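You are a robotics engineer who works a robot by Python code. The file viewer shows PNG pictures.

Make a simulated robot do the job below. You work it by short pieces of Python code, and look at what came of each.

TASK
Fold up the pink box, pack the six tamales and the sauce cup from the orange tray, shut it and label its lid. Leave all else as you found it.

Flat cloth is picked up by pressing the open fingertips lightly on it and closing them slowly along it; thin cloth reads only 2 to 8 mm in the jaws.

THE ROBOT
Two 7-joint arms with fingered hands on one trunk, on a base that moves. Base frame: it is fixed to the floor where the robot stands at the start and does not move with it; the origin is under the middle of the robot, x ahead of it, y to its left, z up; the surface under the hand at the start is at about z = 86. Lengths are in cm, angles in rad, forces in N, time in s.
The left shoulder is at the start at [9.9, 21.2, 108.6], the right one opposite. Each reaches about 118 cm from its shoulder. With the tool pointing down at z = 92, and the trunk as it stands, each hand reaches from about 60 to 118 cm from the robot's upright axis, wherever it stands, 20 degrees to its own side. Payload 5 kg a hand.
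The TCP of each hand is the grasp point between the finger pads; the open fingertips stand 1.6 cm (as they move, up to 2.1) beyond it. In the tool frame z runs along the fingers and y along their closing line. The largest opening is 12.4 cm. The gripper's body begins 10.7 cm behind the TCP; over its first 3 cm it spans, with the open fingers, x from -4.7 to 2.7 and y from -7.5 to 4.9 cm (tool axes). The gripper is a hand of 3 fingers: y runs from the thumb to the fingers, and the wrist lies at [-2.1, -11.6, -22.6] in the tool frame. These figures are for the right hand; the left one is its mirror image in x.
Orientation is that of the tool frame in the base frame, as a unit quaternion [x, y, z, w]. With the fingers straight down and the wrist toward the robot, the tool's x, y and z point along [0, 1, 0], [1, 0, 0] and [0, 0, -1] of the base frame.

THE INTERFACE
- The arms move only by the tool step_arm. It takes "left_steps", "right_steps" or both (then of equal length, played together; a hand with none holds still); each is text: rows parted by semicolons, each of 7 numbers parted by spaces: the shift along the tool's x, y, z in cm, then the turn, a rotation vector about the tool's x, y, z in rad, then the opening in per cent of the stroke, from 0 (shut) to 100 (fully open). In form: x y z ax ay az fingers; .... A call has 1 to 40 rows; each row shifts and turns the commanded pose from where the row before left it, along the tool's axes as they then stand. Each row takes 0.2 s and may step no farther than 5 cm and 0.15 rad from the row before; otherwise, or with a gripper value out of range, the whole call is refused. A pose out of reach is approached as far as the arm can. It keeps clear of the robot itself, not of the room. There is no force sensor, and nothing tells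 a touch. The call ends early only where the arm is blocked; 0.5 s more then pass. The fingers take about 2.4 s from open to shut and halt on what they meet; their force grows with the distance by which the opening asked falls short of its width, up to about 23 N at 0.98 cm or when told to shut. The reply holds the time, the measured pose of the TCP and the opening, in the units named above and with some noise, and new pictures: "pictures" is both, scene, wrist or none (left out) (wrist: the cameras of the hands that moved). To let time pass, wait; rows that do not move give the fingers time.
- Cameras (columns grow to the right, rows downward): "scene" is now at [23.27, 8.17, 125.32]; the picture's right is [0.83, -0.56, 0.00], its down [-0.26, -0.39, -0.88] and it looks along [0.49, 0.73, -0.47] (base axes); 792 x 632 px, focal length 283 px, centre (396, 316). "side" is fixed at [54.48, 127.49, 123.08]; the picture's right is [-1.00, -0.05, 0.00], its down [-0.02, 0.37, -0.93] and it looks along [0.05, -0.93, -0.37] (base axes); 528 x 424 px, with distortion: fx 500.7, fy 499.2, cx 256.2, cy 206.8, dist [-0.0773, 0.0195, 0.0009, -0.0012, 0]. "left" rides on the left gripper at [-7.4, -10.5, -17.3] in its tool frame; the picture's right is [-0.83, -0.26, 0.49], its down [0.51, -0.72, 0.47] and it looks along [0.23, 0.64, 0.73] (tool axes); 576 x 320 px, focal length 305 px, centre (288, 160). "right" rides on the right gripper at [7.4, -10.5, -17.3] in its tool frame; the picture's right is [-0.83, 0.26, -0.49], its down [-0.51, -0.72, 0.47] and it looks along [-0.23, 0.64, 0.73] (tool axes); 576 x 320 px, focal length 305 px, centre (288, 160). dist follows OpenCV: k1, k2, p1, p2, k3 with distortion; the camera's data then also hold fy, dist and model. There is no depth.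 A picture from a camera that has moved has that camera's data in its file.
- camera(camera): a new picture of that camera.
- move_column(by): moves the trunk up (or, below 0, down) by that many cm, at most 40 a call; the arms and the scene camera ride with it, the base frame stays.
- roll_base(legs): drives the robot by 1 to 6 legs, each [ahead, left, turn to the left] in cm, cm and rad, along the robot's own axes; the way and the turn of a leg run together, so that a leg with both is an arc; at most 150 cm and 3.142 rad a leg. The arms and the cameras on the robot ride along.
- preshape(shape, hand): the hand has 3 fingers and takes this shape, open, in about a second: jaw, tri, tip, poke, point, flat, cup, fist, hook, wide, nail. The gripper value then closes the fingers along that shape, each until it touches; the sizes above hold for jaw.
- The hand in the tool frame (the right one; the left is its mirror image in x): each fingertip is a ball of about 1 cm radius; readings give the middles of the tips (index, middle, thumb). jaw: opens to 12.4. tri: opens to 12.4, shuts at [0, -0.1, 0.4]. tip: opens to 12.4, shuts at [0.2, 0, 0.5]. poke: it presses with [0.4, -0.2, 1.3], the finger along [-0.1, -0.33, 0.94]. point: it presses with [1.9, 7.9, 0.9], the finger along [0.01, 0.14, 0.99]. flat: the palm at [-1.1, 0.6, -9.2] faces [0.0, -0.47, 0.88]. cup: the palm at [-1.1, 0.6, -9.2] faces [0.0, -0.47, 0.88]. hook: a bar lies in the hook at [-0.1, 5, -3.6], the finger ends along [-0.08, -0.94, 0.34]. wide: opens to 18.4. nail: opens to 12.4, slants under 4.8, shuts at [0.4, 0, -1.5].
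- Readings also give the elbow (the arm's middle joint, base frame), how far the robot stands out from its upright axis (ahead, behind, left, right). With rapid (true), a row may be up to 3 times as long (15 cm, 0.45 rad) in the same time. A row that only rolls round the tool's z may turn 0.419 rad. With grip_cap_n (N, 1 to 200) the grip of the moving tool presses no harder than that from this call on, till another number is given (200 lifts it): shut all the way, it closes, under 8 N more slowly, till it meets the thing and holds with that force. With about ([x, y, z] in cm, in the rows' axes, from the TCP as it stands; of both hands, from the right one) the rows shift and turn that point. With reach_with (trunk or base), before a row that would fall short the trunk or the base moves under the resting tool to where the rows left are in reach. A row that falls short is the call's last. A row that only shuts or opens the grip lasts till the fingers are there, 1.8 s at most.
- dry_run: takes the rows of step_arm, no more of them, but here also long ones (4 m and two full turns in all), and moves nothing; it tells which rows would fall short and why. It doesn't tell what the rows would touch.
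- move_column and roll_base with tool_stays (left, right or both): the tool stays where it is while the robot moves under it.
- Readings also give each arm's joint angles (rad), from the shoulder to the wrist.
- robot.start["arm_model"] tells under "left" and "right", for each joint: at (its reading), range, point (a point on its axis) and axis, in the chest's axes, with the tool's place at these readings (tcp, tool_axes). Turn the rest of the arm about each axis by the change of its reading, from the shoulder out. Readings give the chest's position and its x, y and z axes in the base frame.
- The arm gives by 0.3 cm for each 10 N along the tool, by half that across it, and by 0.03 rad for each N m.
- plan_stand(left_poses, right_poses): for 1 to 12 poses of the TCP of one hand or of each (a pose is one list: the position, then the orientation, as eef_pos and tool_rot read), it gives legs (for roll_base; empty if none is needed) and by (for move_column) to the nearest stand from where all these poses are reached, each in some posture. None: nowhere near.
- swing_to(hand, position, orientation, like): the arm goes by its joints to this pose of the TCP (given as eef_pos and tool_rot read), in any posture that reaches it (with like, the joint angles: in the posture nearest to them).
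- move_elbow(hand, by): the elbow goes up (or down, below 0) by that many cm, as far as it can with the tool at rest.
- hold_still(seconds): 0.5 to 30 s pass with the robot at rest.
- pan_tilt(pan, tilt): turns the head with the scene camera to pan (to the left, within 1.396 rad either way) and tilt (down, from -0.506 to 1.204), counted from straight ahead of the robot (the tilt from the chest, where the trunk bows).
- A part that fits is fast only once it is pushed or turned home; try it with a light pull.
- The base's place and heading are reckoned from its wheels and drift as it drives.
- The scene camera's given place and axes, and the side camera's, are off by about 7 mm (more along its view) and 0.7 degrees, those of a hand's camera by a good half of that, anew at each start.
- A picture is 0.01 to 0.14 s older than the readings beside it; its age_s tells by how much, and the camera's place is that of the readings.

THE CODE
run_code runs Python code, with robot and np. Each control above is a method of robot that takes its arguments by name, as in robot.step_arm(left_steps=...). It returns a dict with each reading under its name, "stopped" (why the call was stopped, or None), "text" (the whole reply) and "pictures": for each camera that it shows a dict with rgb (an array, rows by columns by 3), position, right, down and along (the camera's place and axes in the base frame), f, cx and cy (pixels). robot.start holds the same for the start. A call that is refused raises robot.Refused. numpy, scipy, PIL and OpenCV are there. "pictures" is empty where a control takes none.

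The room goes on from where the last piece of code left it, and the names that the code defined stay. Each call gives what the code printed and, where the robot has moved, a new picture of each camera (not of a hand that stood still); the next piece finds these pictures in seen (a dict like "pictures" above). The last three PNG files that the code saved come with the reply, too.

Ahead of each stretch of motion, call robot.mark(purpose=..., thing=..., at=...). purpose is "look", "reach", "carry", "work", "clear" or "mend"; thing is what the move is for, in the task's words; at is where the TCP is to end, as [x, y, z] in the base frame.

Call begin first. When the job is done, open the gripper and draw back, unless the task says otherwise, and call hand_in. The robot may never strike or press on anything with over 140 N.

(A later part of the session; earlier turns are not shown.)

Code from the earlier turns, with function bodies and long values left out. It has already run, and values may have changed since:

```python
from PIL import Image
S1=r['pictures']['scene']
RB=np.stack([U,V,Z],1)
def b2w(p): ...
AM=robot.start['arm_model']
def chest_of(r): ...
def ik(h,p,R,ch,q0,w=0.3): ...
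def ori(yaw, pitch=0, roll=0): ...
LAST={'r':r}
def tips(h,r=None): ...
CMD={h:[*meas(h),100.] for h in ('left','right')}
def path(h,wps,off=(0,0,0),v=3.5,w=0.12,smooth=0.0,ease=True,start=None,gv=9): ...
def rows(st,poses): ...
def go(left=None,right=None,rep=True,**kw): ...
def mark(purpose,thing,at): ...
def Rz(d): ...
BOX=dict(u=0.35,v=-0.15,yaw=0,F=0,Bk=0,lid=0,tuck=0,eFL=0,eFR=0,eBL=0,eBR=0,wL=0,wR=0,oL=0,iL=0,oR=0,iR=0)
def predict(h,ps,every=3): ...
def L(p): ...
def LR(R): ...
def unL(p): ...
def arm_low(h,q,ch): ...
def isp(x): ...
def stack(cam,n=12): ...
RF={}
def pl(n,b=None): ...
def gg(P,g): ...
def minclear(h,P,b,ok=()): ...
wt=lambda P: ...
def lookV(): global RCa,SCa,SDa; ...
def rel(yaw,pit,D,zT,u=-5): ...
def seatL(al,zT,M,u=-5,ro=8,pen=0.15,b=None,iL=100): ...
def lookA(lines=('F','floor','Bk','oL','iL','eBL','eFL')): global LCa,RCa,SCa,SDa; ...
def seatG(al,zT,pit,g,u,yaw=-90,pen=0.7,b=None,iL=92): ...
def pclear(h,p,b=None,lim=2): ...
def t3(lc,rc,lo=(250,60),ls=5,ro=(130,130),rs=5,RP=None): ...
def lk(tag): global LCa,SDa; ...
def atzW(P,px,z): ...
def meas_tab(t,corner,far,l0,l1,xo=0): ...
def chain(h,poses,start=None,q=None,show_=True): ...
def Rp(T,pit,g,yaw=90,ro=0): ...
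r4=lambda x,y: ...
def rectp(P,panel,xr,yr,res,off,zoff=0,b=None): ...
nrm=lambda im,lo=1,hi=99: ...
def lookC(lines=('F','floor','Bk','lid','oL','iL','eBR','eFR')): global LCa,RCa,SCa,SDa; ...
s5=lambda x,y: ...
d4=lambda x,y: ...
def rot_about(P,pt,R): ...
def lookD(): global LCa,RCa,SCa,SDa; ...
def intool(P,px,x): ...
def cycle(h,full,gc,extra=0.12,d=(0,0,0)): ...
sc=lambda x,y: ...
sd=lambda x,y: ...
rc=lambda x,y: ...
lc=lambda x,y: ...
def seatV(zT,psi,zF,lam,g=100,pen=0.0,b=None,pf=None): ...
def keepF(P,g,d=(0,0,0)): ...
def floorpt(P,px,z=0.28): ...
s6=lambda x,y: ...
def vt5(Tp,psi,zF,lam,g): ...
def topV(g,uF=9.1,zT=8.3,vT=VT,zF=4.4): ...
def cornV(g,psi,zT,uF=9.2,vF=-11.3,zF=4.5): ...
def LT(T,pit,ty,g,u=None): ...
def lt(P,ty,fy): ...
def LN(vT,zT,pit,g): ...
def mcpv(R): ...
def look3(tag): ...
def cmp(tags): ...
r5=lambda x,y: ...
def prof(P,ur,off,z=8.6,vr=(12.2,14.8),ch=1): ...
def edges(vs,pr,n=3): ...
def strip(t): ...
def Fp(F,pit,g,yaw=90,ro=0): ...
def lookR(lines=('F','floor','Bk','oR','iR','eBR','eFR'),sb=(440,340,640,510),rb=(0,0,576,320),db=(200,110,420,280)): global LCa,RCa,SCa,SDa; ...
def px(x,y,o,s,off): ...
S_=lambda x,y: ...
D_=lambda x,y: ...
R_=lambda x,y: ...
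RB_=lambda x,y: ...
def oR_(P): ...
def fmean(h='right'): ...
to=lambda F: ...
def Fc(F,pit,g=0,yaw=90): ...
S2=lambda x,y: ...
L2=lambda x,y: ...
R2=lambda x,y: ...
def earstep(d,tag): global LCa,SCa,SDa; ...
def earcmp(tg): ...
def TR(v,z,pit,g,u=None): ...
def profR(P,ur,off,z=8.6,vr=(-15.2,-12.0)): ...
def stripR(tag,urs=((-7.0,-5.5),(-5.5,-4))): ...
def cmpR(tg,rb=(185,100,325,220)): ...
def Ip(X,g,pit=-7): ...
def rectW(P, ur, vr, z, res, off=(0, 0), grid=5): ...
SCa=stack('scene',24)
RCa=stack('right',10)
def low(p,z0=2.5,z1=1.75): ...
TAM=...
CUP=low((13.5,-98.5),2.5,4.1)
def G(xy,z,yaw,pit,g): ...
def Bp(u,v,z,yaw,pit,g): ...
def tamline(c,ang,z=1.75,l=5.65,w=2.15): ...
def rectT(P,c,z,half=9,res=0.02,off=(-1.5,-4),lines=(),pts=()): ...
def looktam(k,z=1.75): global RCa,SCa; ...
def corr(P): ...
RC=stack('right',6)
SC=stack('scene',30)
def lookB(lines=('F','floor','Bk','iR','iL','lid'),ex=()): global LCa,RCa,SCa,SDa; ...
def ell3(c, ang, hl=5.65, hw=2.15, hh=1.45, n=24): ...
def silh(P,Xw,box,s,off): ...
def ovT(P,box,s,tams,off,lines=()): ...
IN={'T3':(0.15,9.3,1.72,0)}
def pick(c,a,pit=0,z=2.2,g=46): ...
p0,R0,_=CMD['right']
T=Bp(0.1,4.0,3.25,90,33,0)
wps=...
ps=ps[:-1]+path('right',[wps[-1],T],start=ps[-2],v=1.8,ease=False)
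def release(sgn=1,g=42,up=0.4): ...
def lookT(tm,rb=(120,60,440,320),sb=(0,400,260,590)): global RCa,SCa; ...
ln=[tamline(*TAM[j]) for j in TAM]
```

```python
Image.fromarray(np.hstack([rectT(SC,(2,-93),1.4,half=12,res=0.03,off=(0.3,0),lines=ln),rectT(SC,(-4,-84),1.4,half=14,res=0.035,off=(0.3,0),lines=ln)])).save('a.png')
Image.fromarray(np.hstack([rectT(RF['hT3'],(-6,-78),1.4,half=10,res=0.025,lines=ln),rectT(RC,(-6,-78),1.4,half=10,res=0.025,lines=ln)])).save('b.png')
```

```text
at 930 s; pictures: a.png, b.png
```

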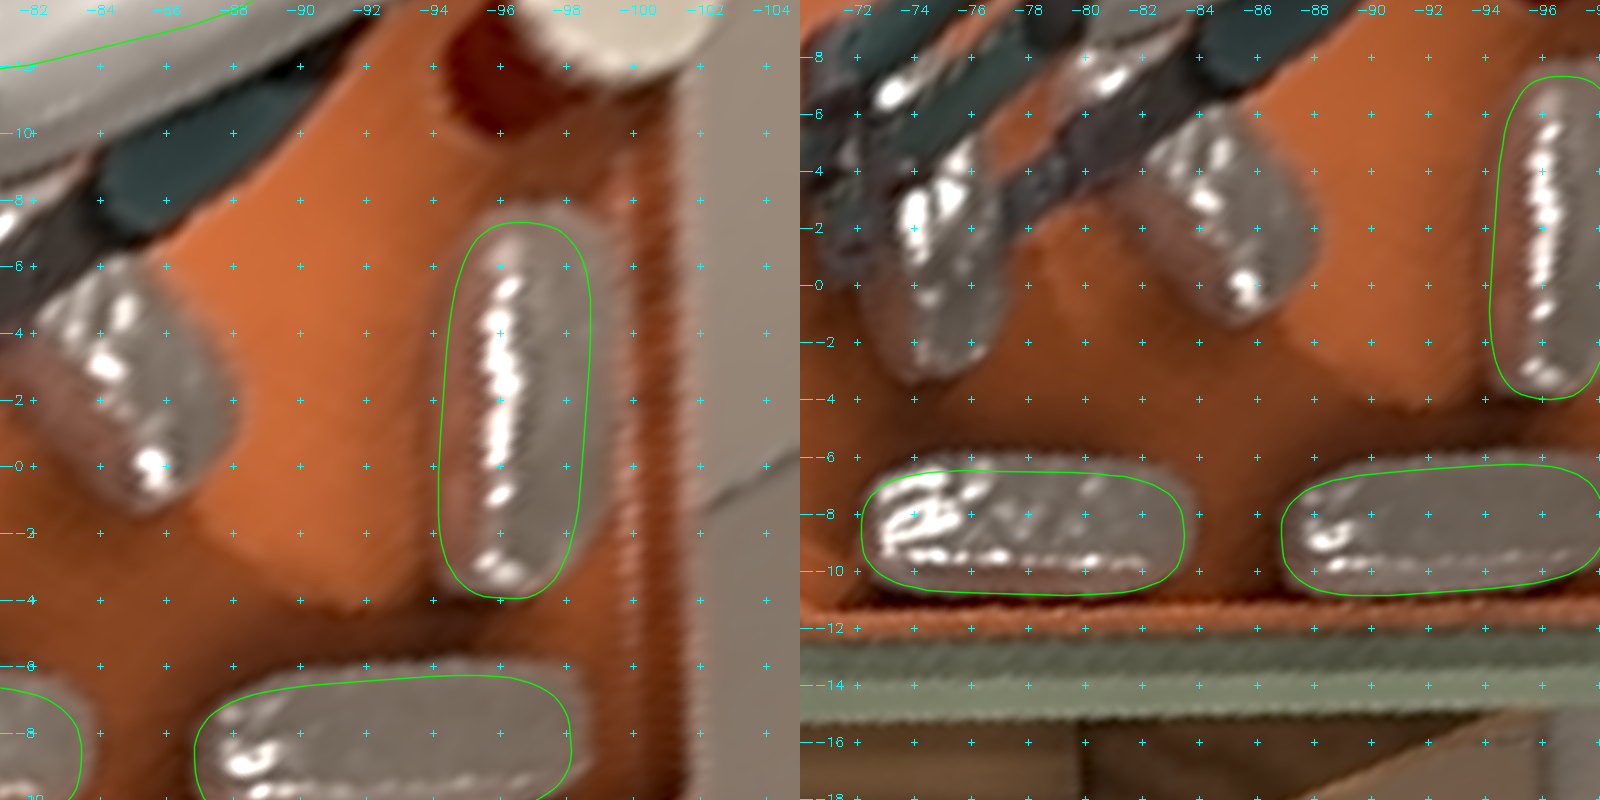

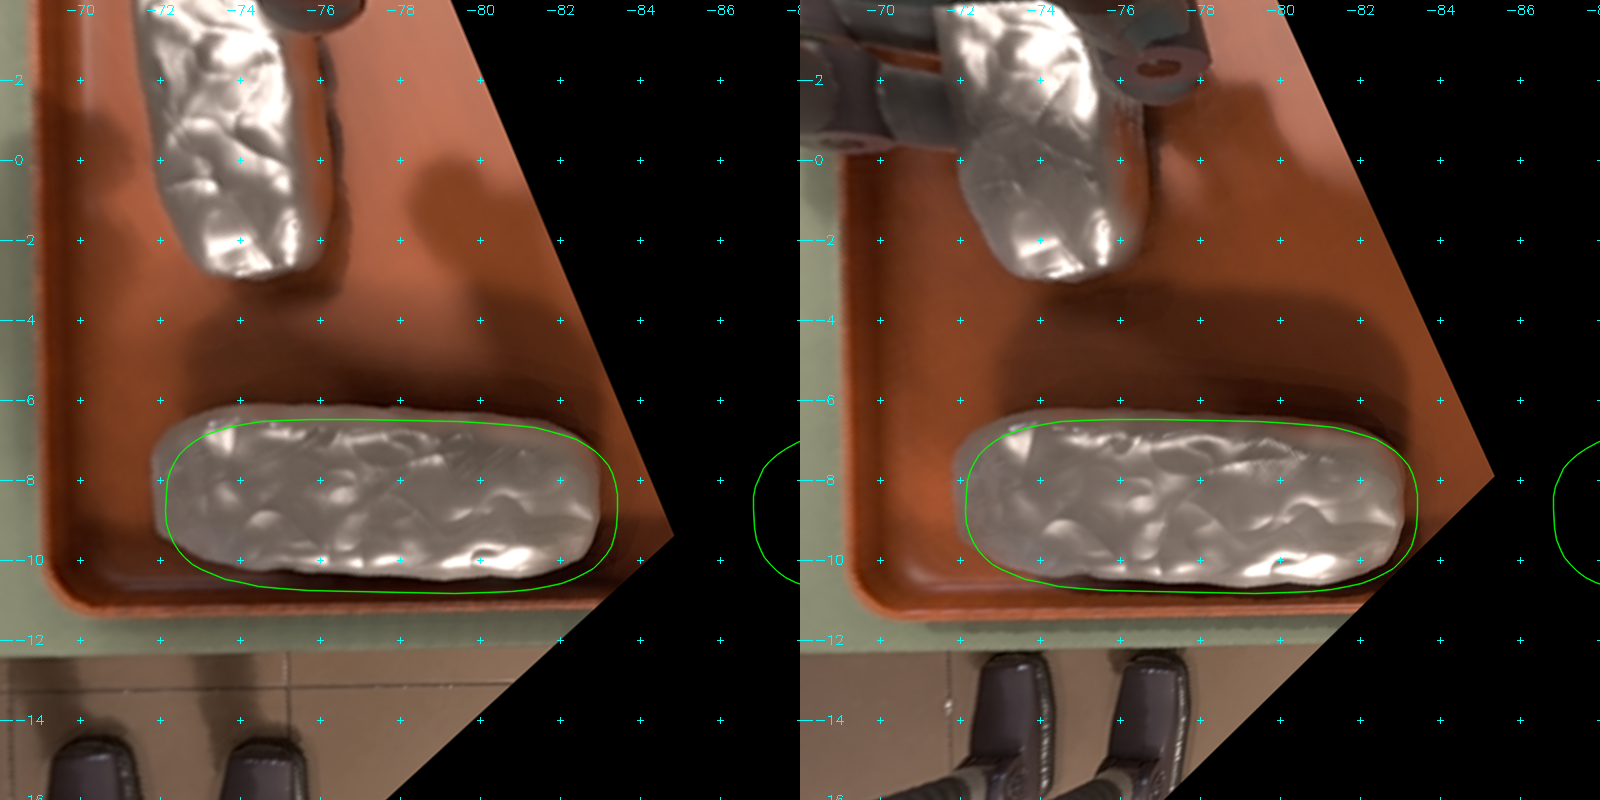

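```python
TAM[1]=(np.array([-8.35,-77.5]),-92)
c,a=TAM[5];c=np.array([1.9,-96.45]);TAM[5]=(c,a)
HV=G(c-0.3*Rz(a)[:2,0]+[0,0.35],7.0,a+90,-4,43)
wps=[Bp(0.0,2.9,7,90,33,42),Bp(-0.1,-0.5,13,90,30,42),Bp(-0.2,-12,15.5,90,20,43),G((0,-50),15.5,88,6,43),G((1.2,-87),12.5,a+90,-3,43),HV]
ps=path('right',wps,v=4.6,smooth=1.0)
print(len(ps),min(minclear('right',P,BOX,ok=('th2-f','th2-t')) for P in ps[:10]));predict('right',ps,6)
t=robot.dry_run(right_steps=rows(CMD['right'],ps))['text'];print(t)
if 'every row' in t:
    mark('reach','tamale',G(c,2.2,0,0,0)[0]);go(right=ps);looktam(5)
```

```text
25 (2.29, 'wrist-wR')
0 [ 0.8 -1.7  5. ] [ 1.56  0.4  -1.56  1.61 -1.04  0.37  2.15] e 0.00 m 0.80 bulb,elb,wr [ -2. -37.  19.] [-15. -64.  25.] [  2. -24.  18.]
6 [  0.2 -21.8  15.4] [ 1.91  0.74 -1.7   1.88 -1.06  0.59  2.38] e 0.00 m 0.62 bulb,elb,wr [ -4. -52.  35.] [-19. -78.  40.] [  2. -40.  33.]
12 [  0.1 -48.5  15.4] [ 1.96  1.11 -1.69  1.86 -0.97  0.97  2.11] e 0.00 m 0.65 bulb,elb,wr [ -9. -72.  38.] [-33. -90.  42.] [  2. -63.  36.]
18 [  0.8 -75.2  13.5] [ 1.95  1.3  -1.69  1.54 -0.93  1.29  1.73] e 0.00 m 0.72 bulb,elb,wr [-11. -90.  38.] [-41. -94.  42.] [  2. -87.  36.]
24 [  1.6 -96.1   7. ] [ 1.86  1.23 -1.71  1.   -0.9   1.47  1.3 ] e 0.00 m 0.53 bulb,elb,wr [ -10. -103.   33.] [-38. -92.  40.] [   3. -106.   30.]
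every row is in reach
right fingertips at the last pose, as now bent (base frame): [[80.3, -39.3, 92.3], [82.5, -38.7, 92.3], [82.9, -46.0, 93.0]]
right tcp [  1.66 -96.15   6.87] err [ 0.06 -0.07 -0.13] rot err [0.55 0.07 0.04] w 5.25 elbow [-38. -92.  40.] q [ 1.82  1.22 -1.66  0.99 -0.91  1.49  1.3 ]
   tips [[0.98, -92.61, 6.2], [3.41, -92.67, 6.2], [1.42, -99.88, 6.66]]
[[0.93, 3.52, 0.46], [-1.5, 3.63, 0.45], [-0.01, -3.72, 0.43]] 5.25 935.9
at 936 s; pictures: scene, right, side, a.png, b.png
```

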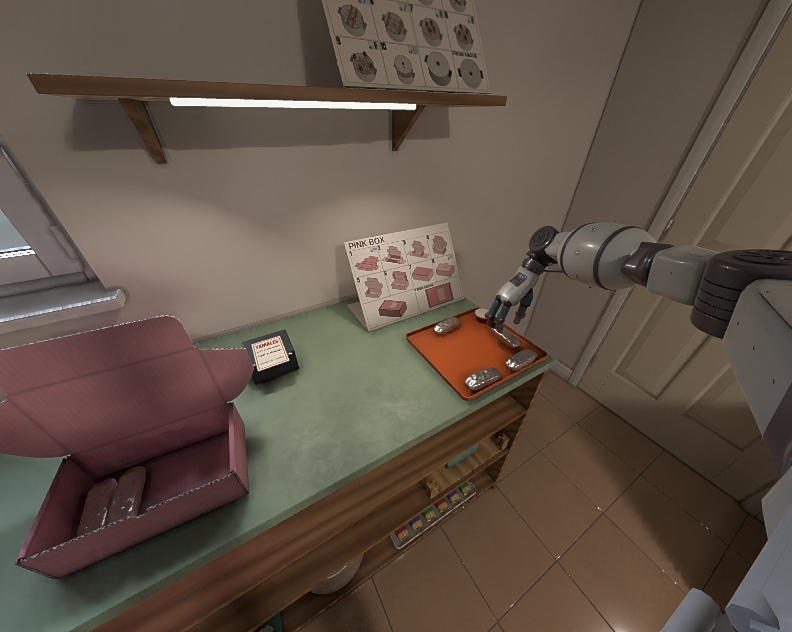

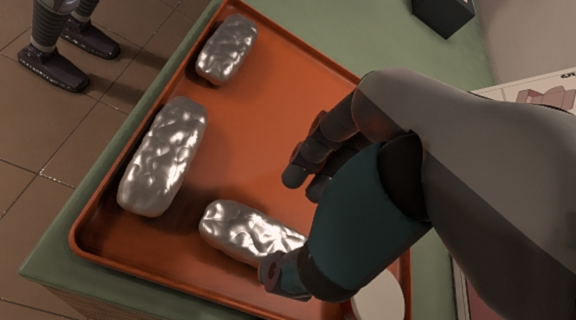

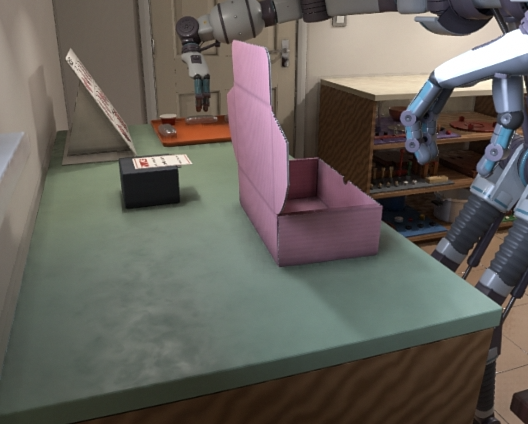

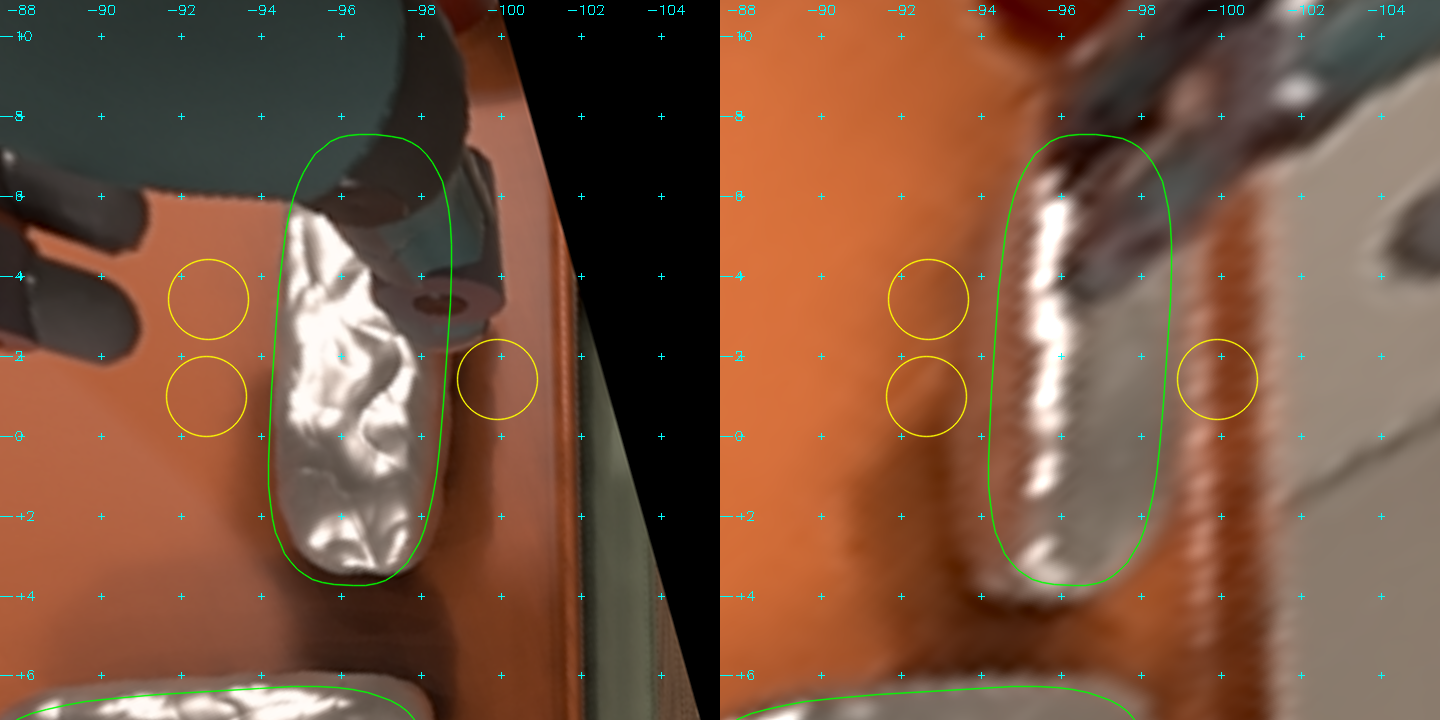

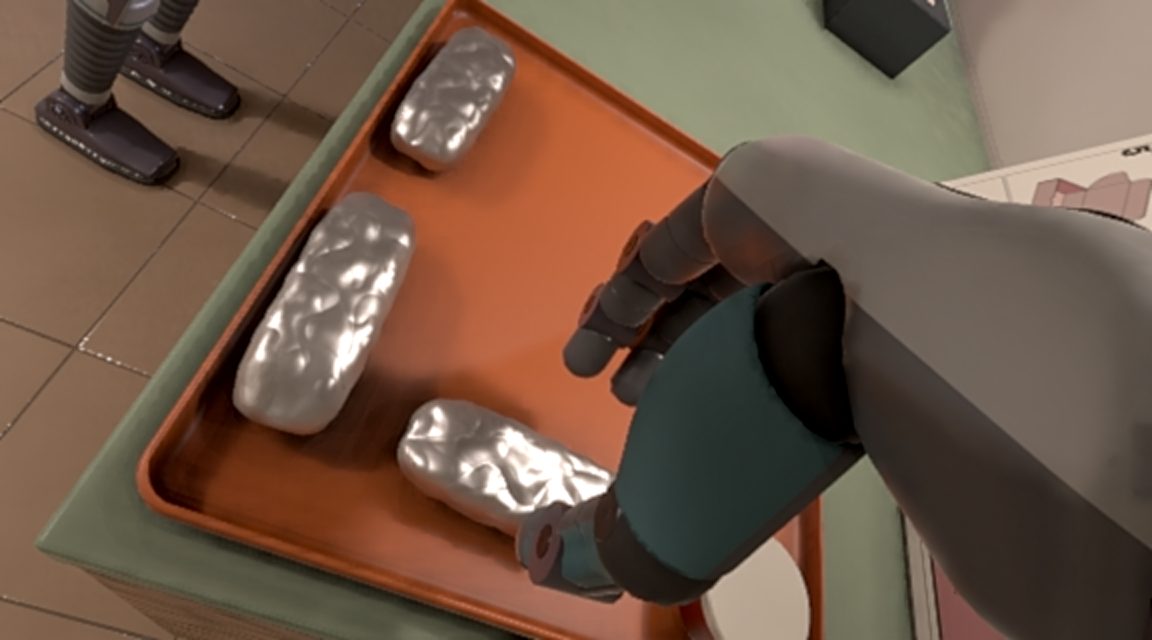

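```python
RF['hT5']=RCa
pick((2.15,-96.45),-4,pit=-4,z=2.25,g=43)
del TAM[5]
p0,R0,_=CMD['right']
T=Bp(0.2,-8.15,3.35,90,-28,0)
wps=[[p0+[0,0.5,6],R0,0],G((1,-83),13.5,87,-6,0),G((0,-50),15,88,-14,0),Bp(-0.1,-17,14.5,90,-26,0),Bp(0.0,-7.2,12.5,90,-28,0),Bp(0.1,-7.2,8,90,-28,0)]
ps=path('right',wps,v=4.3,smooth=1.1,ease=True)
ps=ps[:-1]+path('right',[wps[-1],T],start=ps[-2],v=1.8,ease=False)
print(len(ps),[minclear('right',[P[0],P[1],30],BOX) for P in ps[-12:]]);predict('right',ps,4)
print(robot.dry_run(right_steps=rows(CMD['right'],ps))['text'])
ln=[tamline(*TAM[j]) for j in TAM]+[np.array([[CUP[0]+3.03*np.cos(t),CUP[1]+3.03*np.sin(t),0] for t in np.linspace(0,6.3,40)])]
Image.fromarray(np.hstack([rectT(RF['hT5'],(-6,-86),1.75,half=15,res=0.035,lines=ln),rectT(RF['hT5'],(11,-96),4.1,half=6,res=0.014,lines=ln)[:857]])).save('a.png')
```

```text
right tcp [  1.73 -96.18   2.35] err [-0.06  0.08 -0.03] rot err [0.3  0.   0.05] w 3.44 elbow [-37. -92.  38.] q [ 1.75  1.19 -1.66  0.94 -0.89  1.44  1.25]
   tips [[1.03, -93.77, 1.72], [3.35, -93.79, 1.73], [1.45, -99.2, 2.27]]
[[0.86, 2.39, 0.48], [-1.45, 2.53, 0.46], [0.07, -3.02, 0.28]]
28 [(4, None), (4, None), (4, None), (4, None), (2.55, 'f0-sR'), (2.91, 'wrist-tuck'), (2.57, 'th2-sR'), (1.79, 'th2-iR'), (1.72, 'th2-iR'), (1.41, 'th2-iR'), (1.06, 'th1-iR'), (0.28, 'f0-floor')]
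0 [  1.8 -95.9   3.6] [ 1.77  1.21 -1.66  0.97 -0.9   1.44  1.27] e 0.00 m 0.56 bulb,elb,wr [ -10. -103.   31.] [-37. -92.  38.] [   3. -106.   27.]
4 [  1.2 -85.8  12.1] [ 1.9   1.3  -1.64  1.35 -1.01  1.41  1.59] e 0.00 m 0.60 bulb,elb,wr [-11. -96.  38.] [-41. -94.  41.] [  3. -95.  36.]
8 [  0.6 -69.6  14.1] [ 1.95  1.26 -1.65  1.7  -1.14  1.27  1.97] e 0.00 m 0.73 bulb,elb,wr [-10. -83.  39.] [-39. -93.  42.] [  2. -77.  38.]
12 [  0.1 -53.1  14.8] [ 1.99  1.07 -1.67  1.88 -1.29  1.19  2.35] e 0.00 m 0.63 bulb,elb,wr [ -8. -69.  41.] [-31. -89.  43.] [  2. -59.  39.]
16 [  0.1 -36.6  14.8] [ 2.03  0.74 -1.71  1.89 -1.43  1.19  2.71] e 0.00 m 0.29 bulb,elb,wr [ -4. -53.  41.] [-20. -78.  45.] [  2. -40.  40.]
20 [  0.2 -20.3  13.8] [ 2.04  0.36 -1.74  1.72 -1.48  1.24  2.93] e 0.00 m 0.08 bulb,elb,wr [ -1. -34.  41.] [-11. -62.  46.] [  2. -21.  39.]
24 [  0.6 -12.3   7.7] [ 1.97  0.18 -1.78  1.56 -1.53  1.2   2.96] e 0.00 m 0.04 bulb,elb,wr [  0. -25.  36.] [ -9. -54.  42.] [  3. -12.  33.]
27 [  0.7 -13.2   3.4] [ 1.93  0.18 -1.82  1.55 -1.57  1.16  2.95] e 0.00 m 0.05 bulb,elb,wr [  0. -26.  32.] [ -9. -54.  40.] [  3. -13.  29.]
every row is in reach
right fingertips at the last pose, as now bent (base frame): [[52.7, 37.2, 87.8], [55.0, 38.0, 87.8], [55.0, 33.0, 90.5]]
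Traceback (most recent call last):
  File "code556", line 12, in <module>
    Image.fromarray(np.hstack([rectT(RF['hT5'],(-6,-86),1.75,half=15,res=0.035,lines=ln),rectT(RF['hT5'],(11,-96),4.1,half=6,res=0.014,lines=ln)[:857]])).save('a.png')
                    ~~~~~~~~~^^^^^^^^^^^^^^^^^^^^^^^^^^^^^^^^^^^^^^^^^^^^^^^^^^^^^^^^^^^^^^^^^^^^^^^^^^^^^^^^^^^^^^^^^^^^^^^^^^^^^^^^^^^^^^^^^^^^^^^^^^^
ValueError: all the input array dimensions except for the concatenation axis must match exactly, but along dimension 0, the array at index 0 has size 858 and the array at index 1 has size 857
at 939 s; pictures: scene, right, side
```

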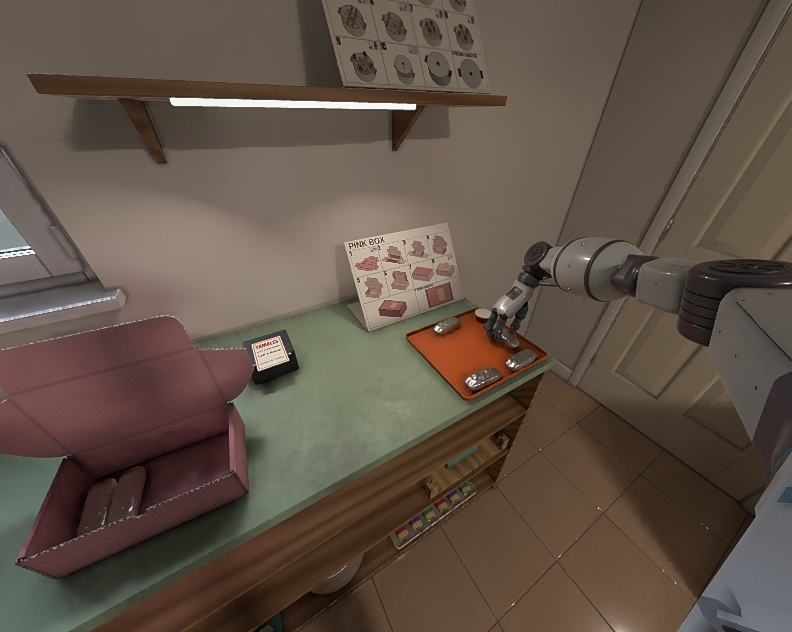

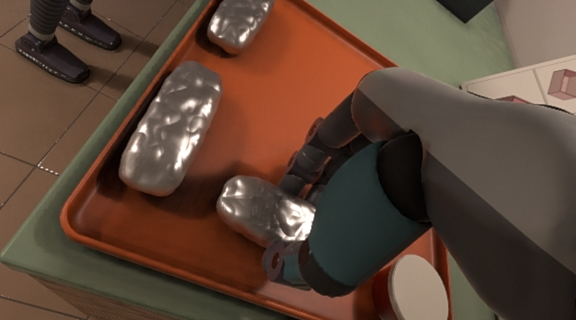

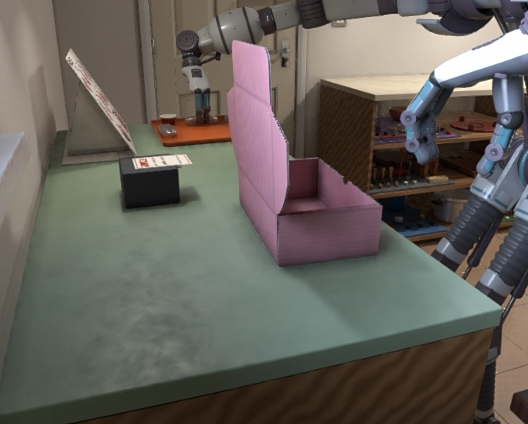

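```python
def Bq(u,v,z,yaw,pit,roll,g): return [L((u,v,z)),LR(ori(yaw,pit,roll)),g]
T=Bq(0.3,-8.1,3.35,91,-27,-4,0)
wps=[[p0+[0,0.5,6],R0,0],G((1,-83),13.5,87,-6,0),G((0,-50),15,89,-13,0),Bq(0,-17,14.5,91,-24,-4,0),Bq(0.1,-7.2,12.5,91,-26,-4,0),Bq(0.2,-7.1,8,91,-27,-4,0)]
ps=path('right',wps,v=4.3,smooth=1.1,ease=True)
ps=ps[:-1]+path('right',[wps[-1],T],start=ps[-2],v=1.8,ease=False)
print(len(ps),[minclear('right',[P[0],P[1],30],BOX) for P in ps[-9:]]);predict('right',ps,6)
t=robot.dry_run(right_steps=rows(CMD['right'],ps))['text'];print(t)
if 'every row' in t:
    mark('carry','tamale',T[0]);go(right=ps)
    print([unL(t).round(2) for t in tips('right')])
    if LAST['r']['right_gripper_width']>3: release(g=39,up=0.35)
    IN['T5']=(0.3,-9.3,1.72,0);lookT(IN.values(),rb=(60,0,440,320))
```

```text
28 [(4, None), (2.58, 'f0-sR'), (3.41, 'f0-iR'), (2.48, 'th2-sR'), (1.8, 'th2-iR'), (1.79, 'th2-iR'), (1.48, 'th2-iR'), (1.06, 'th1-iR'), (0.27, 'f0-floor')]
0 [  1.8 -95.9   3.6] [ 1.77  1.21 -1.66  0.97 -0.9   1.44  1.27] e 0.00 m 0.56 bulb,elb,wr [ -10. -103.   31.] [-37. -92.  38.] [   3. -106.   27.]
6 [  0.9 -77.8  13.6] [ 1.93  1.3  -1.64  1.55 -1.06  1.34  1.77] e 0.00 m 0.67 bulb,elb,wr [-11. -90.  39.] [-41. -94.  42.] [  3. -87.  37.]
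12 [  0.1 -53.1  14.8] [ 1.99  1.07 -1.67  1.88 -1.27  1.18  2.32] e 0.00 m 0.64 bulb,elb,wr [ -8. -70.  40.] [-31. -89.  43.] [  2. -60.  39.]
18 [  0.2 -28.4  14.6] [ 2.04  0.58 -1.73  1.87 -1.52  1.17  2.85] e 0.00 m 0.16 bulb,elb,wr [ -3. -44.  42.] [-15. -72.  45.] [  1. -31.  40.]
24 [  0.7 -12.2   7.7] [ 1.98  0.19 -1.79  1.61 -1.61  1.17  3.  ] e 0.00 m 0.00 bulb,elb,wr [ -1. -26.  36.] [ -9. -54.  43.] [  1. -12.  33.]
27 [  0.8 -13.2   3.4] [ 1.94  0.2  -1.83  1.6  -1.66  1.13  2.99] e 0.00 m 0.01 bulb,elb,wr [ -1. -27.  32.] [ -9. -55.  40.] [  1. -13.  29.]
every row is in reach
right fingertips at the last pose, as now bent (base frame): [[52.8, 37.3, 87.8], [55.1, 38.1, 87.9], [55.0, 33.0, 90.5]]
right tcp [  0.53 -13.33   3.3 ] err [-0.25 -0.15 -0.05] rot err [0.01 0.25 0.13] w 3.46 elbow [-10. -54.  41.] q [ 1.96  0.2  -1.86  1.6  -1.63  1.1   2.99]
   tips [[-0.25, -11.24, 1.7], [2.09, -11.29, 1.84], [0.43, -16.14, 4.32]]
[array([-0.78, -6.19,  1.7 ]), array([ 1.56, -6.18,  1.84]), array([  0.02, -11.07,   4.32])]
right tcp [  0.66 -13.17   3.74] err [-0.12  0.01  0.04] rot err [0.01 0.25 0.13] w 4.59 elbow [ -9. -55.  42.] q [ 1.96  0.19 -1.85  1.6  -1.63  1.1   2.99]
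   tips [[-0.09, -10.35, 1.59], [2.32, -10.37, 1.79], [0.54, -16.49, 4.96]]
at 946 s; pictures: scene, right, side, a.png, b.png
```

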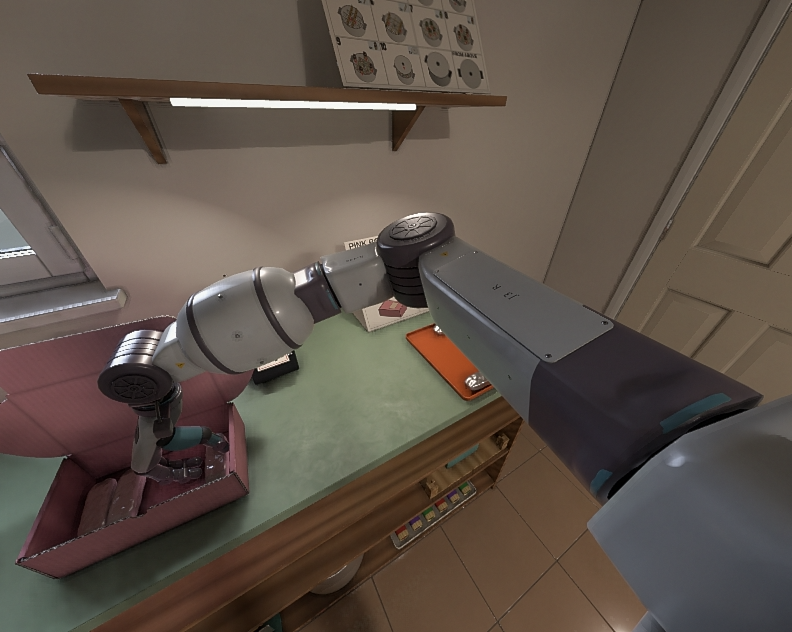

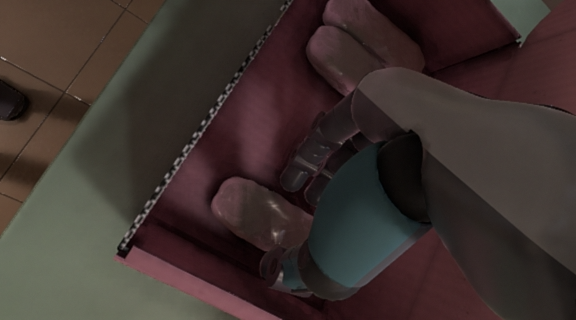

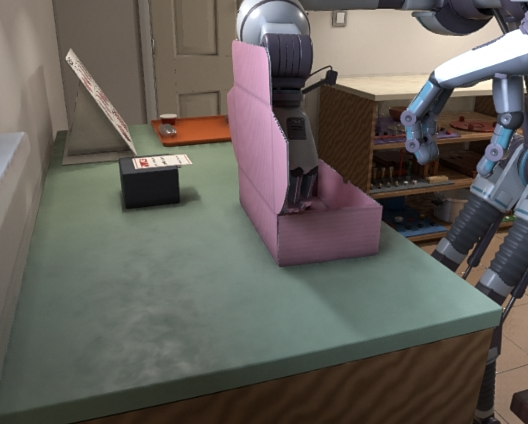

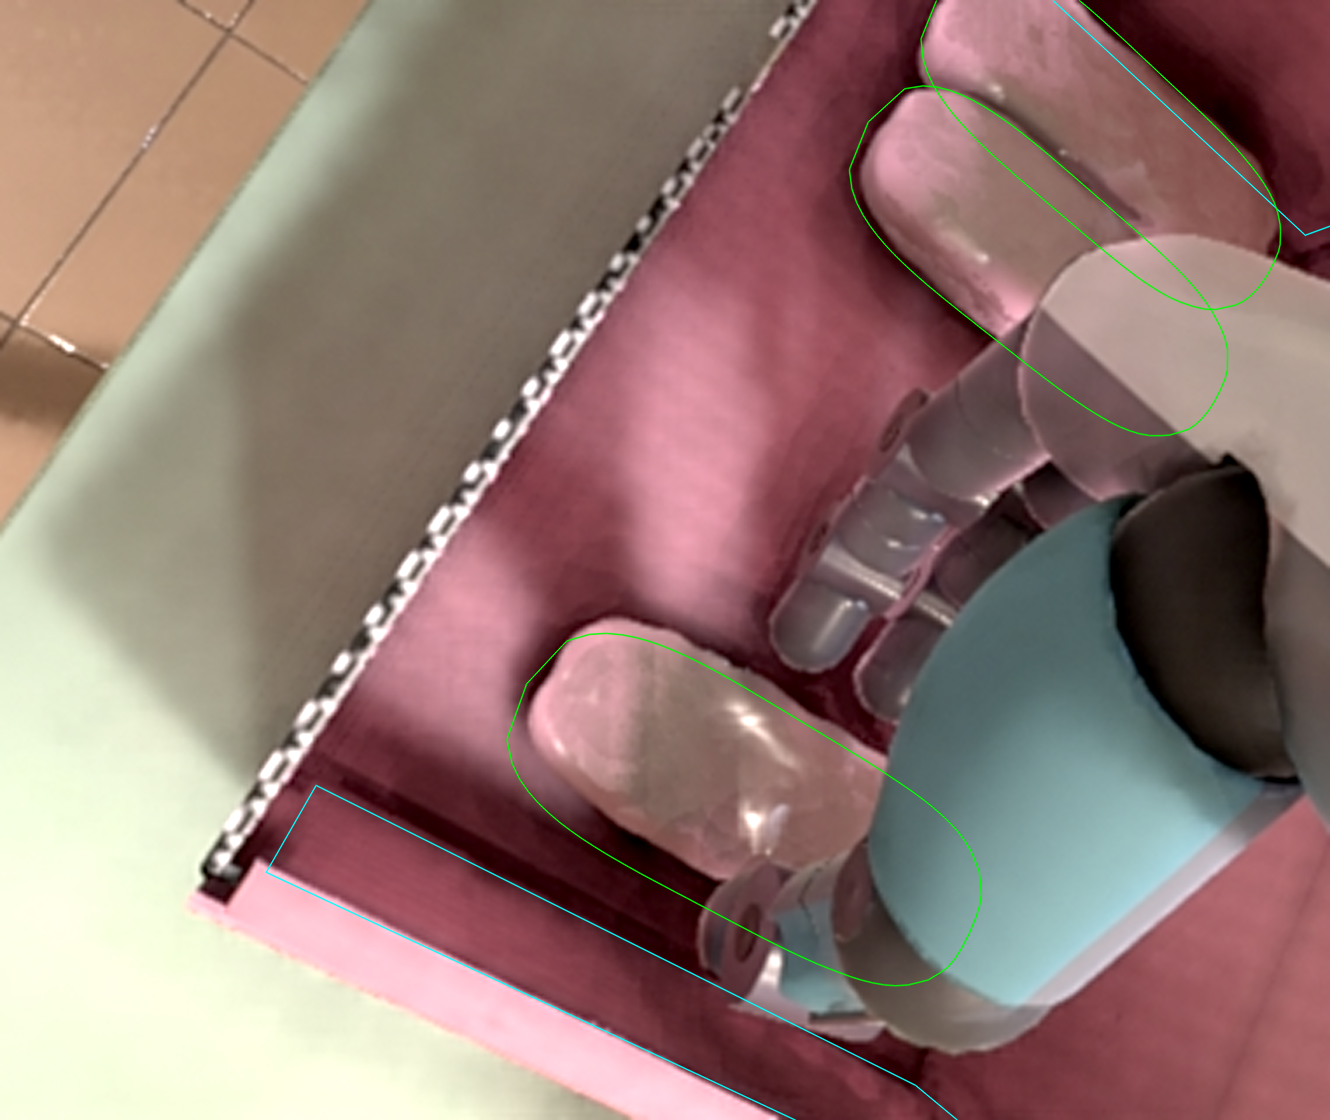

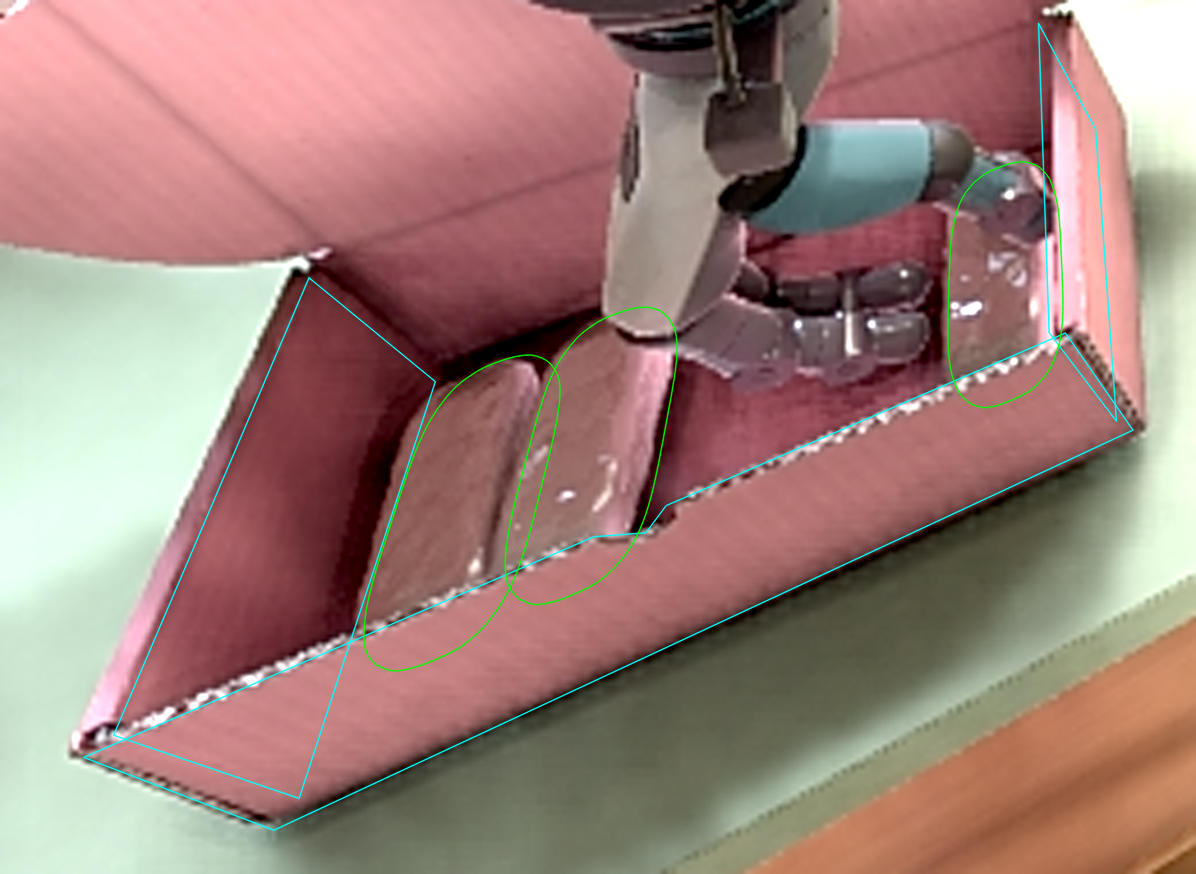

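```python
IN['T5']=(0.35,-8.95,1.72,0)
ln=[tamline(*TAM[j]) for j in TAM]+[np.array([[CUP[0]+3.03*np.cos(t),CUP[1]+3.03*np.sin(t),0] for t in np.linspace(0,6.3,40)])]
Image.fromarray(np.hstack([rectT(RF['hT5'],(-6,-86),1.75,half=15,res=0.035,lines=ln)[:850],rectT(RF['hT5'],(11,-96),4.1,half=6,res=0.014,lines=ln)[:850]])).save('a.png')
print(AM['right']['range'])
pre=[Bq(0.1,-7,13,91,-24,-2,39),Bq(0,-17,15,90,-15,0,40)]
for yaw,pit in [(-2,-10),(178,10)]:
    print(yaw)
    for o in chain('right',pre+[G((-4,-55),14,(90+yaw)/2,pit/2,44),G((-8.35,-77.5),7.5,yaw,pit,44),G((-8.35,-77.5),2.5,yaw,pit,44)]): print(o)
```

```text
[[-1.15192, 2.96706], [-0.40143, 2.56563], [-2.56563, 2.56563], [0.03491, 2.51327], [-2.86234, 2.86234], [-2.00713, 2.00713], [-3.00197, 3.00197]]
-2
(np.float64(0.02), np.float64(0.0), [2.04, 0.22, -1.75, 1.62, -1.5, 1.17, 2.96], [[-1.0, -27.0, 41.0], [-10.0, -56.0, 46.0], [2.0, -13.0, 38.0]])
(np.float64(0.07), np.float64(0.0), [2.02, 0.5, -1.7, 1.8, -1.44, 1.09, 2.85], [[-2.0, -41.0, 41.0], [-14.0, -69.0, 44.0], [2.0, -27.0, 40.0]])
(np.float64(0.0), np.float64(2.83), [2.69, 1.15, -2.57, 2.09, -1.34, 0.6, 3.0], [[-17.0, -75.0, 43.0], [-39.0, -91.0, 55.0], [-8.0, -66.0, 37.0]])
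(np.float64(0.0), np.float64(9.03), [-0.2, 2.53, -0.4, 2.09, -0.55, -0.14, 3.0], [[-20.0, -79.0, 45.0], [-33.0, -77.0, 73.0], [-16.0, -79.0, 32.0]])
(np.float64(0.0), np.float64(0.0), [-0.33, 2.51, -0.36, 2.05, -0.54, -0.22, 2.99], [[-19.0, -80.0, 40.0], [-30.0, -78.0, 69.0], [-16.0, -79.0, 27.0]])
178
(np.float64(0.02), np.float64(0.0), [2.04, 0.22, -1.75, 1.62, -1.5, 1.17, 2.96], [[-1.0, -27.0, 41.0], [-10.0, -56.0, 46.0], [2.0, -13.0, 38.0]])
(np.float64(0.07), np.float64(0.0), [2.02, 0.5, -1.7, 1.8, -1.44, 1.09, 2.85], [[-2.0, -41.0, 41.0], [-14.0, -69.0, 44.0], [2.0, -27.0, 40.0]])
(np.float64(0.31), np.float64(0.0), [1.82, 1.03, -1.52, 1.71, -0.93, 1.59, 1.45], [[-4.0, -72.0, 36.0], [-30.0, -88.0, 39.0], [7.0, -63.0, 35.0]])
(np.float64(0.0), np.float64(0.01), [1.93, 1.11, -1.84, 1.53, -1.21, 2.01, 0.48], [[-5.0, -81.0, 32.0], [-33.0, -90.0, 41.0], [7.0, -76.0, 28.0]])
(np.float64(0.04), np.float64(0.0), [1.87, 1.08, -1.86, 1.49, -1.24, 1.94, 0.45], [[-5.0, -81.0, 28.0], [-32.0, -89.0, 39.0], [7.0, -76.0, 23.0]])
at 946 s; pictures: a.png
```

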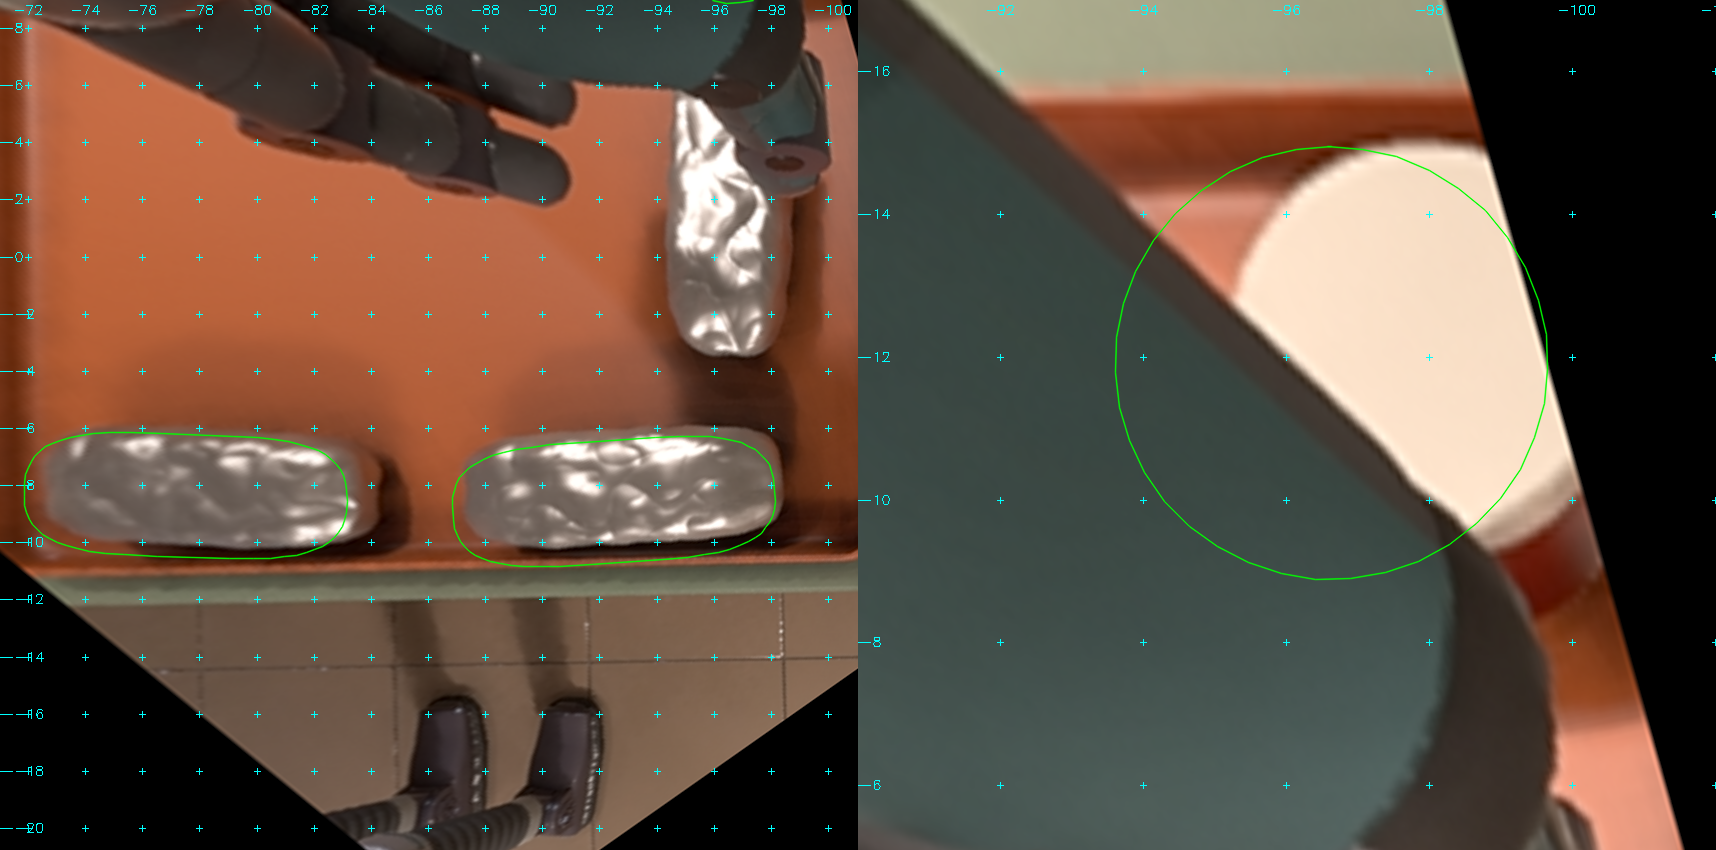

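```python
rng=np.random.default_rng(0);ch=chest_of(LAST['r']);RG=np.array(AM['right']['range'])
def postures(P,n=60):
    out=[]
    for i in range(n):
        q0=rng.uniform(RG[:,0],RG[:,1])*0.8
        q=q0
        for k in range(3): q,e,m=ik('right',b2w(P[0]),RB@P[1],ch,q)
        if e<0.05 and m>0.03: out.append((q,m,arm_low('right',q,ch)))
    out.sort(key=lambda o:(np.sign(o[0][5]),o[2][1][2]))
    last=None
    for q,m,a in out:
        if last is not None and np.abs(q-last).max()<0.3: continue
        last=q;print('  ',q.round(2),'m %.2f'%m,*[x.round(0) for x in a])
for n,P in [('T1',G((-8.35,-77.5),2.5,-2,-10,0)),('T6',G((14.75,-84),2.2,14,0,0)),('cupbox',Bp(0,0,3.5,0,0,0))]:
    print(n);postures(P)
```

```text
T1
   [ 0.53  0.34  0.51  2.05  0.46 -1.87 -0.24] m 0.14 [-26. -76.  17.] [-48. -66.  -1.] [-16. -79.  27.]
   [ 0.95 -0.14  0.93  2.05 -0.17 -1.97 -0.97] m 0.04 [-20. -69.  19.] [-30. -45.   3.] [-16. -79.  27.]
   [ 0.4   0.6   0.38  2.05  0.68 -1.7   0.01] m 0.30 [-27. -79.  19.] [-54. -76.   4.] [-16. -79.  27.]
   [ 1.44 -0.35  1.41  2.05 -0.63 -1.75 -1.5 ] m 0.05 [-15. -66.  24.] [-17. -36.  20.] [-16. -79.  27.]
   [ 0.18  1.11  0.17  2.05  0.96 -1.28  0.4 ] m 0.46 [-29. -84.  25.] [-58. -91.  22.] [-16. -79.  27.]
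   [ 1.87  1.57 -1.84  2.05  1.08 -0.86  0.7 ] m 0.46 [-28. -86.  31.] [-54. -96.  41.] [-16. -79.  27.]
   [ 1.35  1.57 -1.32  2.05  1.08 -0.85  0.7 ] m 0.46 [-28. -86.  31.] [-54. -96.  42.] [-16. -79.  27.]
   [ 1.    1.58 -0.98  2.05  1.08 -0.85  0.7 ] m 0.46 [-28. -86.  31.] [-54. -96.  42.] [-16. -79.  27.]
   [ 2.   -0.28  1.97  2.05 -0.93 -1.34 -1.9 ] m 0.12 [-13. -67.  32.] [-10. -38.  43.] [-16. -79.  27.]
   [-0.03  1.79 -0.09  2.05  1.09 -0.64  0.86] m 0.46 [-26. -85.  34.] [-50. -95.  50.] [-16. -79.  27.]
   [-0.18  2.15 -0.21  2.05  0.87 -0.31  1.33] m 0.42 [-23. -83.  38.] [-40. -89.  62.] [-16. -79.  27.]
   [-0.22  2.26 -0.26  2.05  0.61 -0.23  1.67] m 0.30 [-22. -82.  39.] [-37. -86.  65.] [-16. -79.  27.]
   [-0.29  2.42 -0.32  2.05 -0.13 -0.18  2.51] m 0.15 [-20. -81.  40.] [-32. -81.  68.] [-16. -79.  27.]
   [-0.31  2.47 -0.35  2.05 -0.42 -0.2   2.84] m 0.09 [-20. -80.  40.] [-31. -79.  69.] [-16. -79.  27.]
   [ 0.31  0.79  0.29  2.05 -2.34  1.55 -2.96] m 0.04 [-28. -81.  21.] [-57. -83.  10.] [-16. -79.  27.]
   [ 1.6  -0.36  1.57  2.05  2.41  1.64  1.51] m 0.04 [-14. -65.  26.] [-14. -35.  26.] [-16. -79.  27.]
   [ 1.65  1.57 -1.62  2.05 -2.06  0.86 -2.44] m 0.46 [-28. -86.  31.] [-54. -96.  42.] [-16. -79.  27.]
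   [ 0.75  1.58 -0.73  2.05 -2.06  0.85 -2.44] m 0.46 [-27. -86.  31.] [-54. -96.  42.] [-16. -79.  27.]
   [ 2.37 -0.04  2.34  2.05  2.07  0.94  0.96] m 0.23 [-14. -70.  37.] [-12. -49.  59.] [-16. -79.  27.]
T6
   [ 1.    0.3   0.53  1.39  0.4  -1.6  -0.76] m 0.40 [ -6. -81.  18.] [-29. -65.   7.] [  4. -89.  25.]
   [ 0.89  0.58  0.2   1.39  0.75 -1.43 -0.5 ] m 0.57 [ -8. -85.  19.] [-35. -75.   9.] [  4. -89.  25.]
   [ 0.88  0.83 -0.12  1.39  1.01 -1.22 -0.32] m 0.78 [ -9. -88.  21.] [-39. -83.  15.] [  4. -89.  25.]
   [ 1.35 -0.02  1.1   1.39 -0.22 -1.65 -1.27] m 0.36 [ -2. -77.  21.] [-17. -51.  16.] [  4. -89.  25.]
   [ 0.88  0.86 -0.17  1.39  1.05 -1.19 -0.3 ] m 0.82 [-10. -88.  21.] [-39. -85.  17.] [  4. -89.  25.]
   [ 1.    1.05 -0.52  1.39  1.25 -0.99 -0.2 ] m 1.01 [-10. -90.  24.] [-40. -89.  24.] [  4. -89.  25.]
   [ 1.17  1.15 -0.83  1.39  1.37 -0.87 -0.15] m 1.13 [-10. -91.  26.] [-40. -91.  29.] [  4. -89.  25.]
   [ 1.44  1.21 -1.23  1.39  1.5  -0.74 -0.13] m 1.13 [-10. -91.  27.] [-39. -92.  34.] [  4. -89.  25.]
   [ 1.81 -0.09  1.75  1.39 -0.79 -1.4  -1.7 ] m 0.31 [  1. -76.  28.] [-10. -48.  35.] [  4. -89.  25.]
   [ 1.58  1.22 -1.43  1.39  1.56 -0.68 -0.13] m 1.13 [ -9. -91.  28.] [-39. -92.  36.] [  4. -89.  25.]
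   [-0.93  2.    0.8   1.39  1.94 -0.42 -0.22] m 0.22 [ -8. -91.  32.] [-35. -91.  46.] [  4. -89.  25.]
   [-0.76  2.1   0.49  1.39  2.3  -0.3  -0.42] m 0.39 [ -7. -90.  33.] [-32. -89.  50.] [  4. -89.  25.]
   [ 0.91  0.5   0.28  1.39 -2.48  1.48  2.59] m 0.38 [ -8. -84.  19.] [-34. -73.   8.] [  4. -89.  25.]
   [ 0.92  0.96 -0.32  1.39 -2.    1.1   2.9 ] m 0.10 [-10. -89.  23.] [-40. -87.  20.] [  4. -89.  25.]
   [ 1.69 -0.1   1.58  1.39  2.49  1.49  1.54] m 0.30 [  0. -75.  26.] [-11. -47.  29.] [  4. -89.  25.]
   [-0.66  2.31  0.12  1.39  0.29  0.23  1.82] m 0.25 [ -5. -88.  35.] [-27. -84.  56.] [  4. -89.  25.]
   [-0.65  2.38  0.03  1.39  0.63  0.26  1.55] m 0.18 [ -5. -87.  36.] [-25. -82.  57.] [  4. -89.  25.]
cupbox
   [ 0.73 -0.34 -0.65  1.76 -0.47 -1.7   0.54] m 0.06 [-20. -14.  17.] [-40. -30.   2.] [-11.  -7.  26.]
   [ 0.98 -0.1  -0.91  1.76 -0.13 -1.81  0.9 ] m 0.20 [-16. -17.  18.] [-29. -41.   4.] [-11.  -7.  26.]
   [ 1.34  0.09 -1.28  1.76  0.31 -1.77  1.35] m 0.24 [-12. -20.  22.] [-18. -49.  15.] [-11.  -7.  26.]
   [ 1.67  0.13 -1.63  1.76  0.63 -1.6   1.67] m 0.41 [-10. -21.  27.] [-11. -51.  29.] [-11.  -7.  26.]
   [ 2.13 -0.02 -2.1   1.76  0.97 -1.23  2.04] m 0.39 [ -9. -19.  33.] [-10. -45.  49.] [-11.  -7.  26.]
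   [ 1.77  0.12 -1.73  1.76 -2.44  1.54 -1.39] m 0.42 [-10. -21.  28.] [-10. -51.  33.] [-11.  -7.  26.]
   [ 2.11 -0.   -2.08  1.76 -2.19  1.25 -1.12] m 0.40 [ -9. -19.  33.] [ -9. -45.  48.] [-11.  -7.  26.]
at 946 s; pictures: none, as the robot has not moved
```

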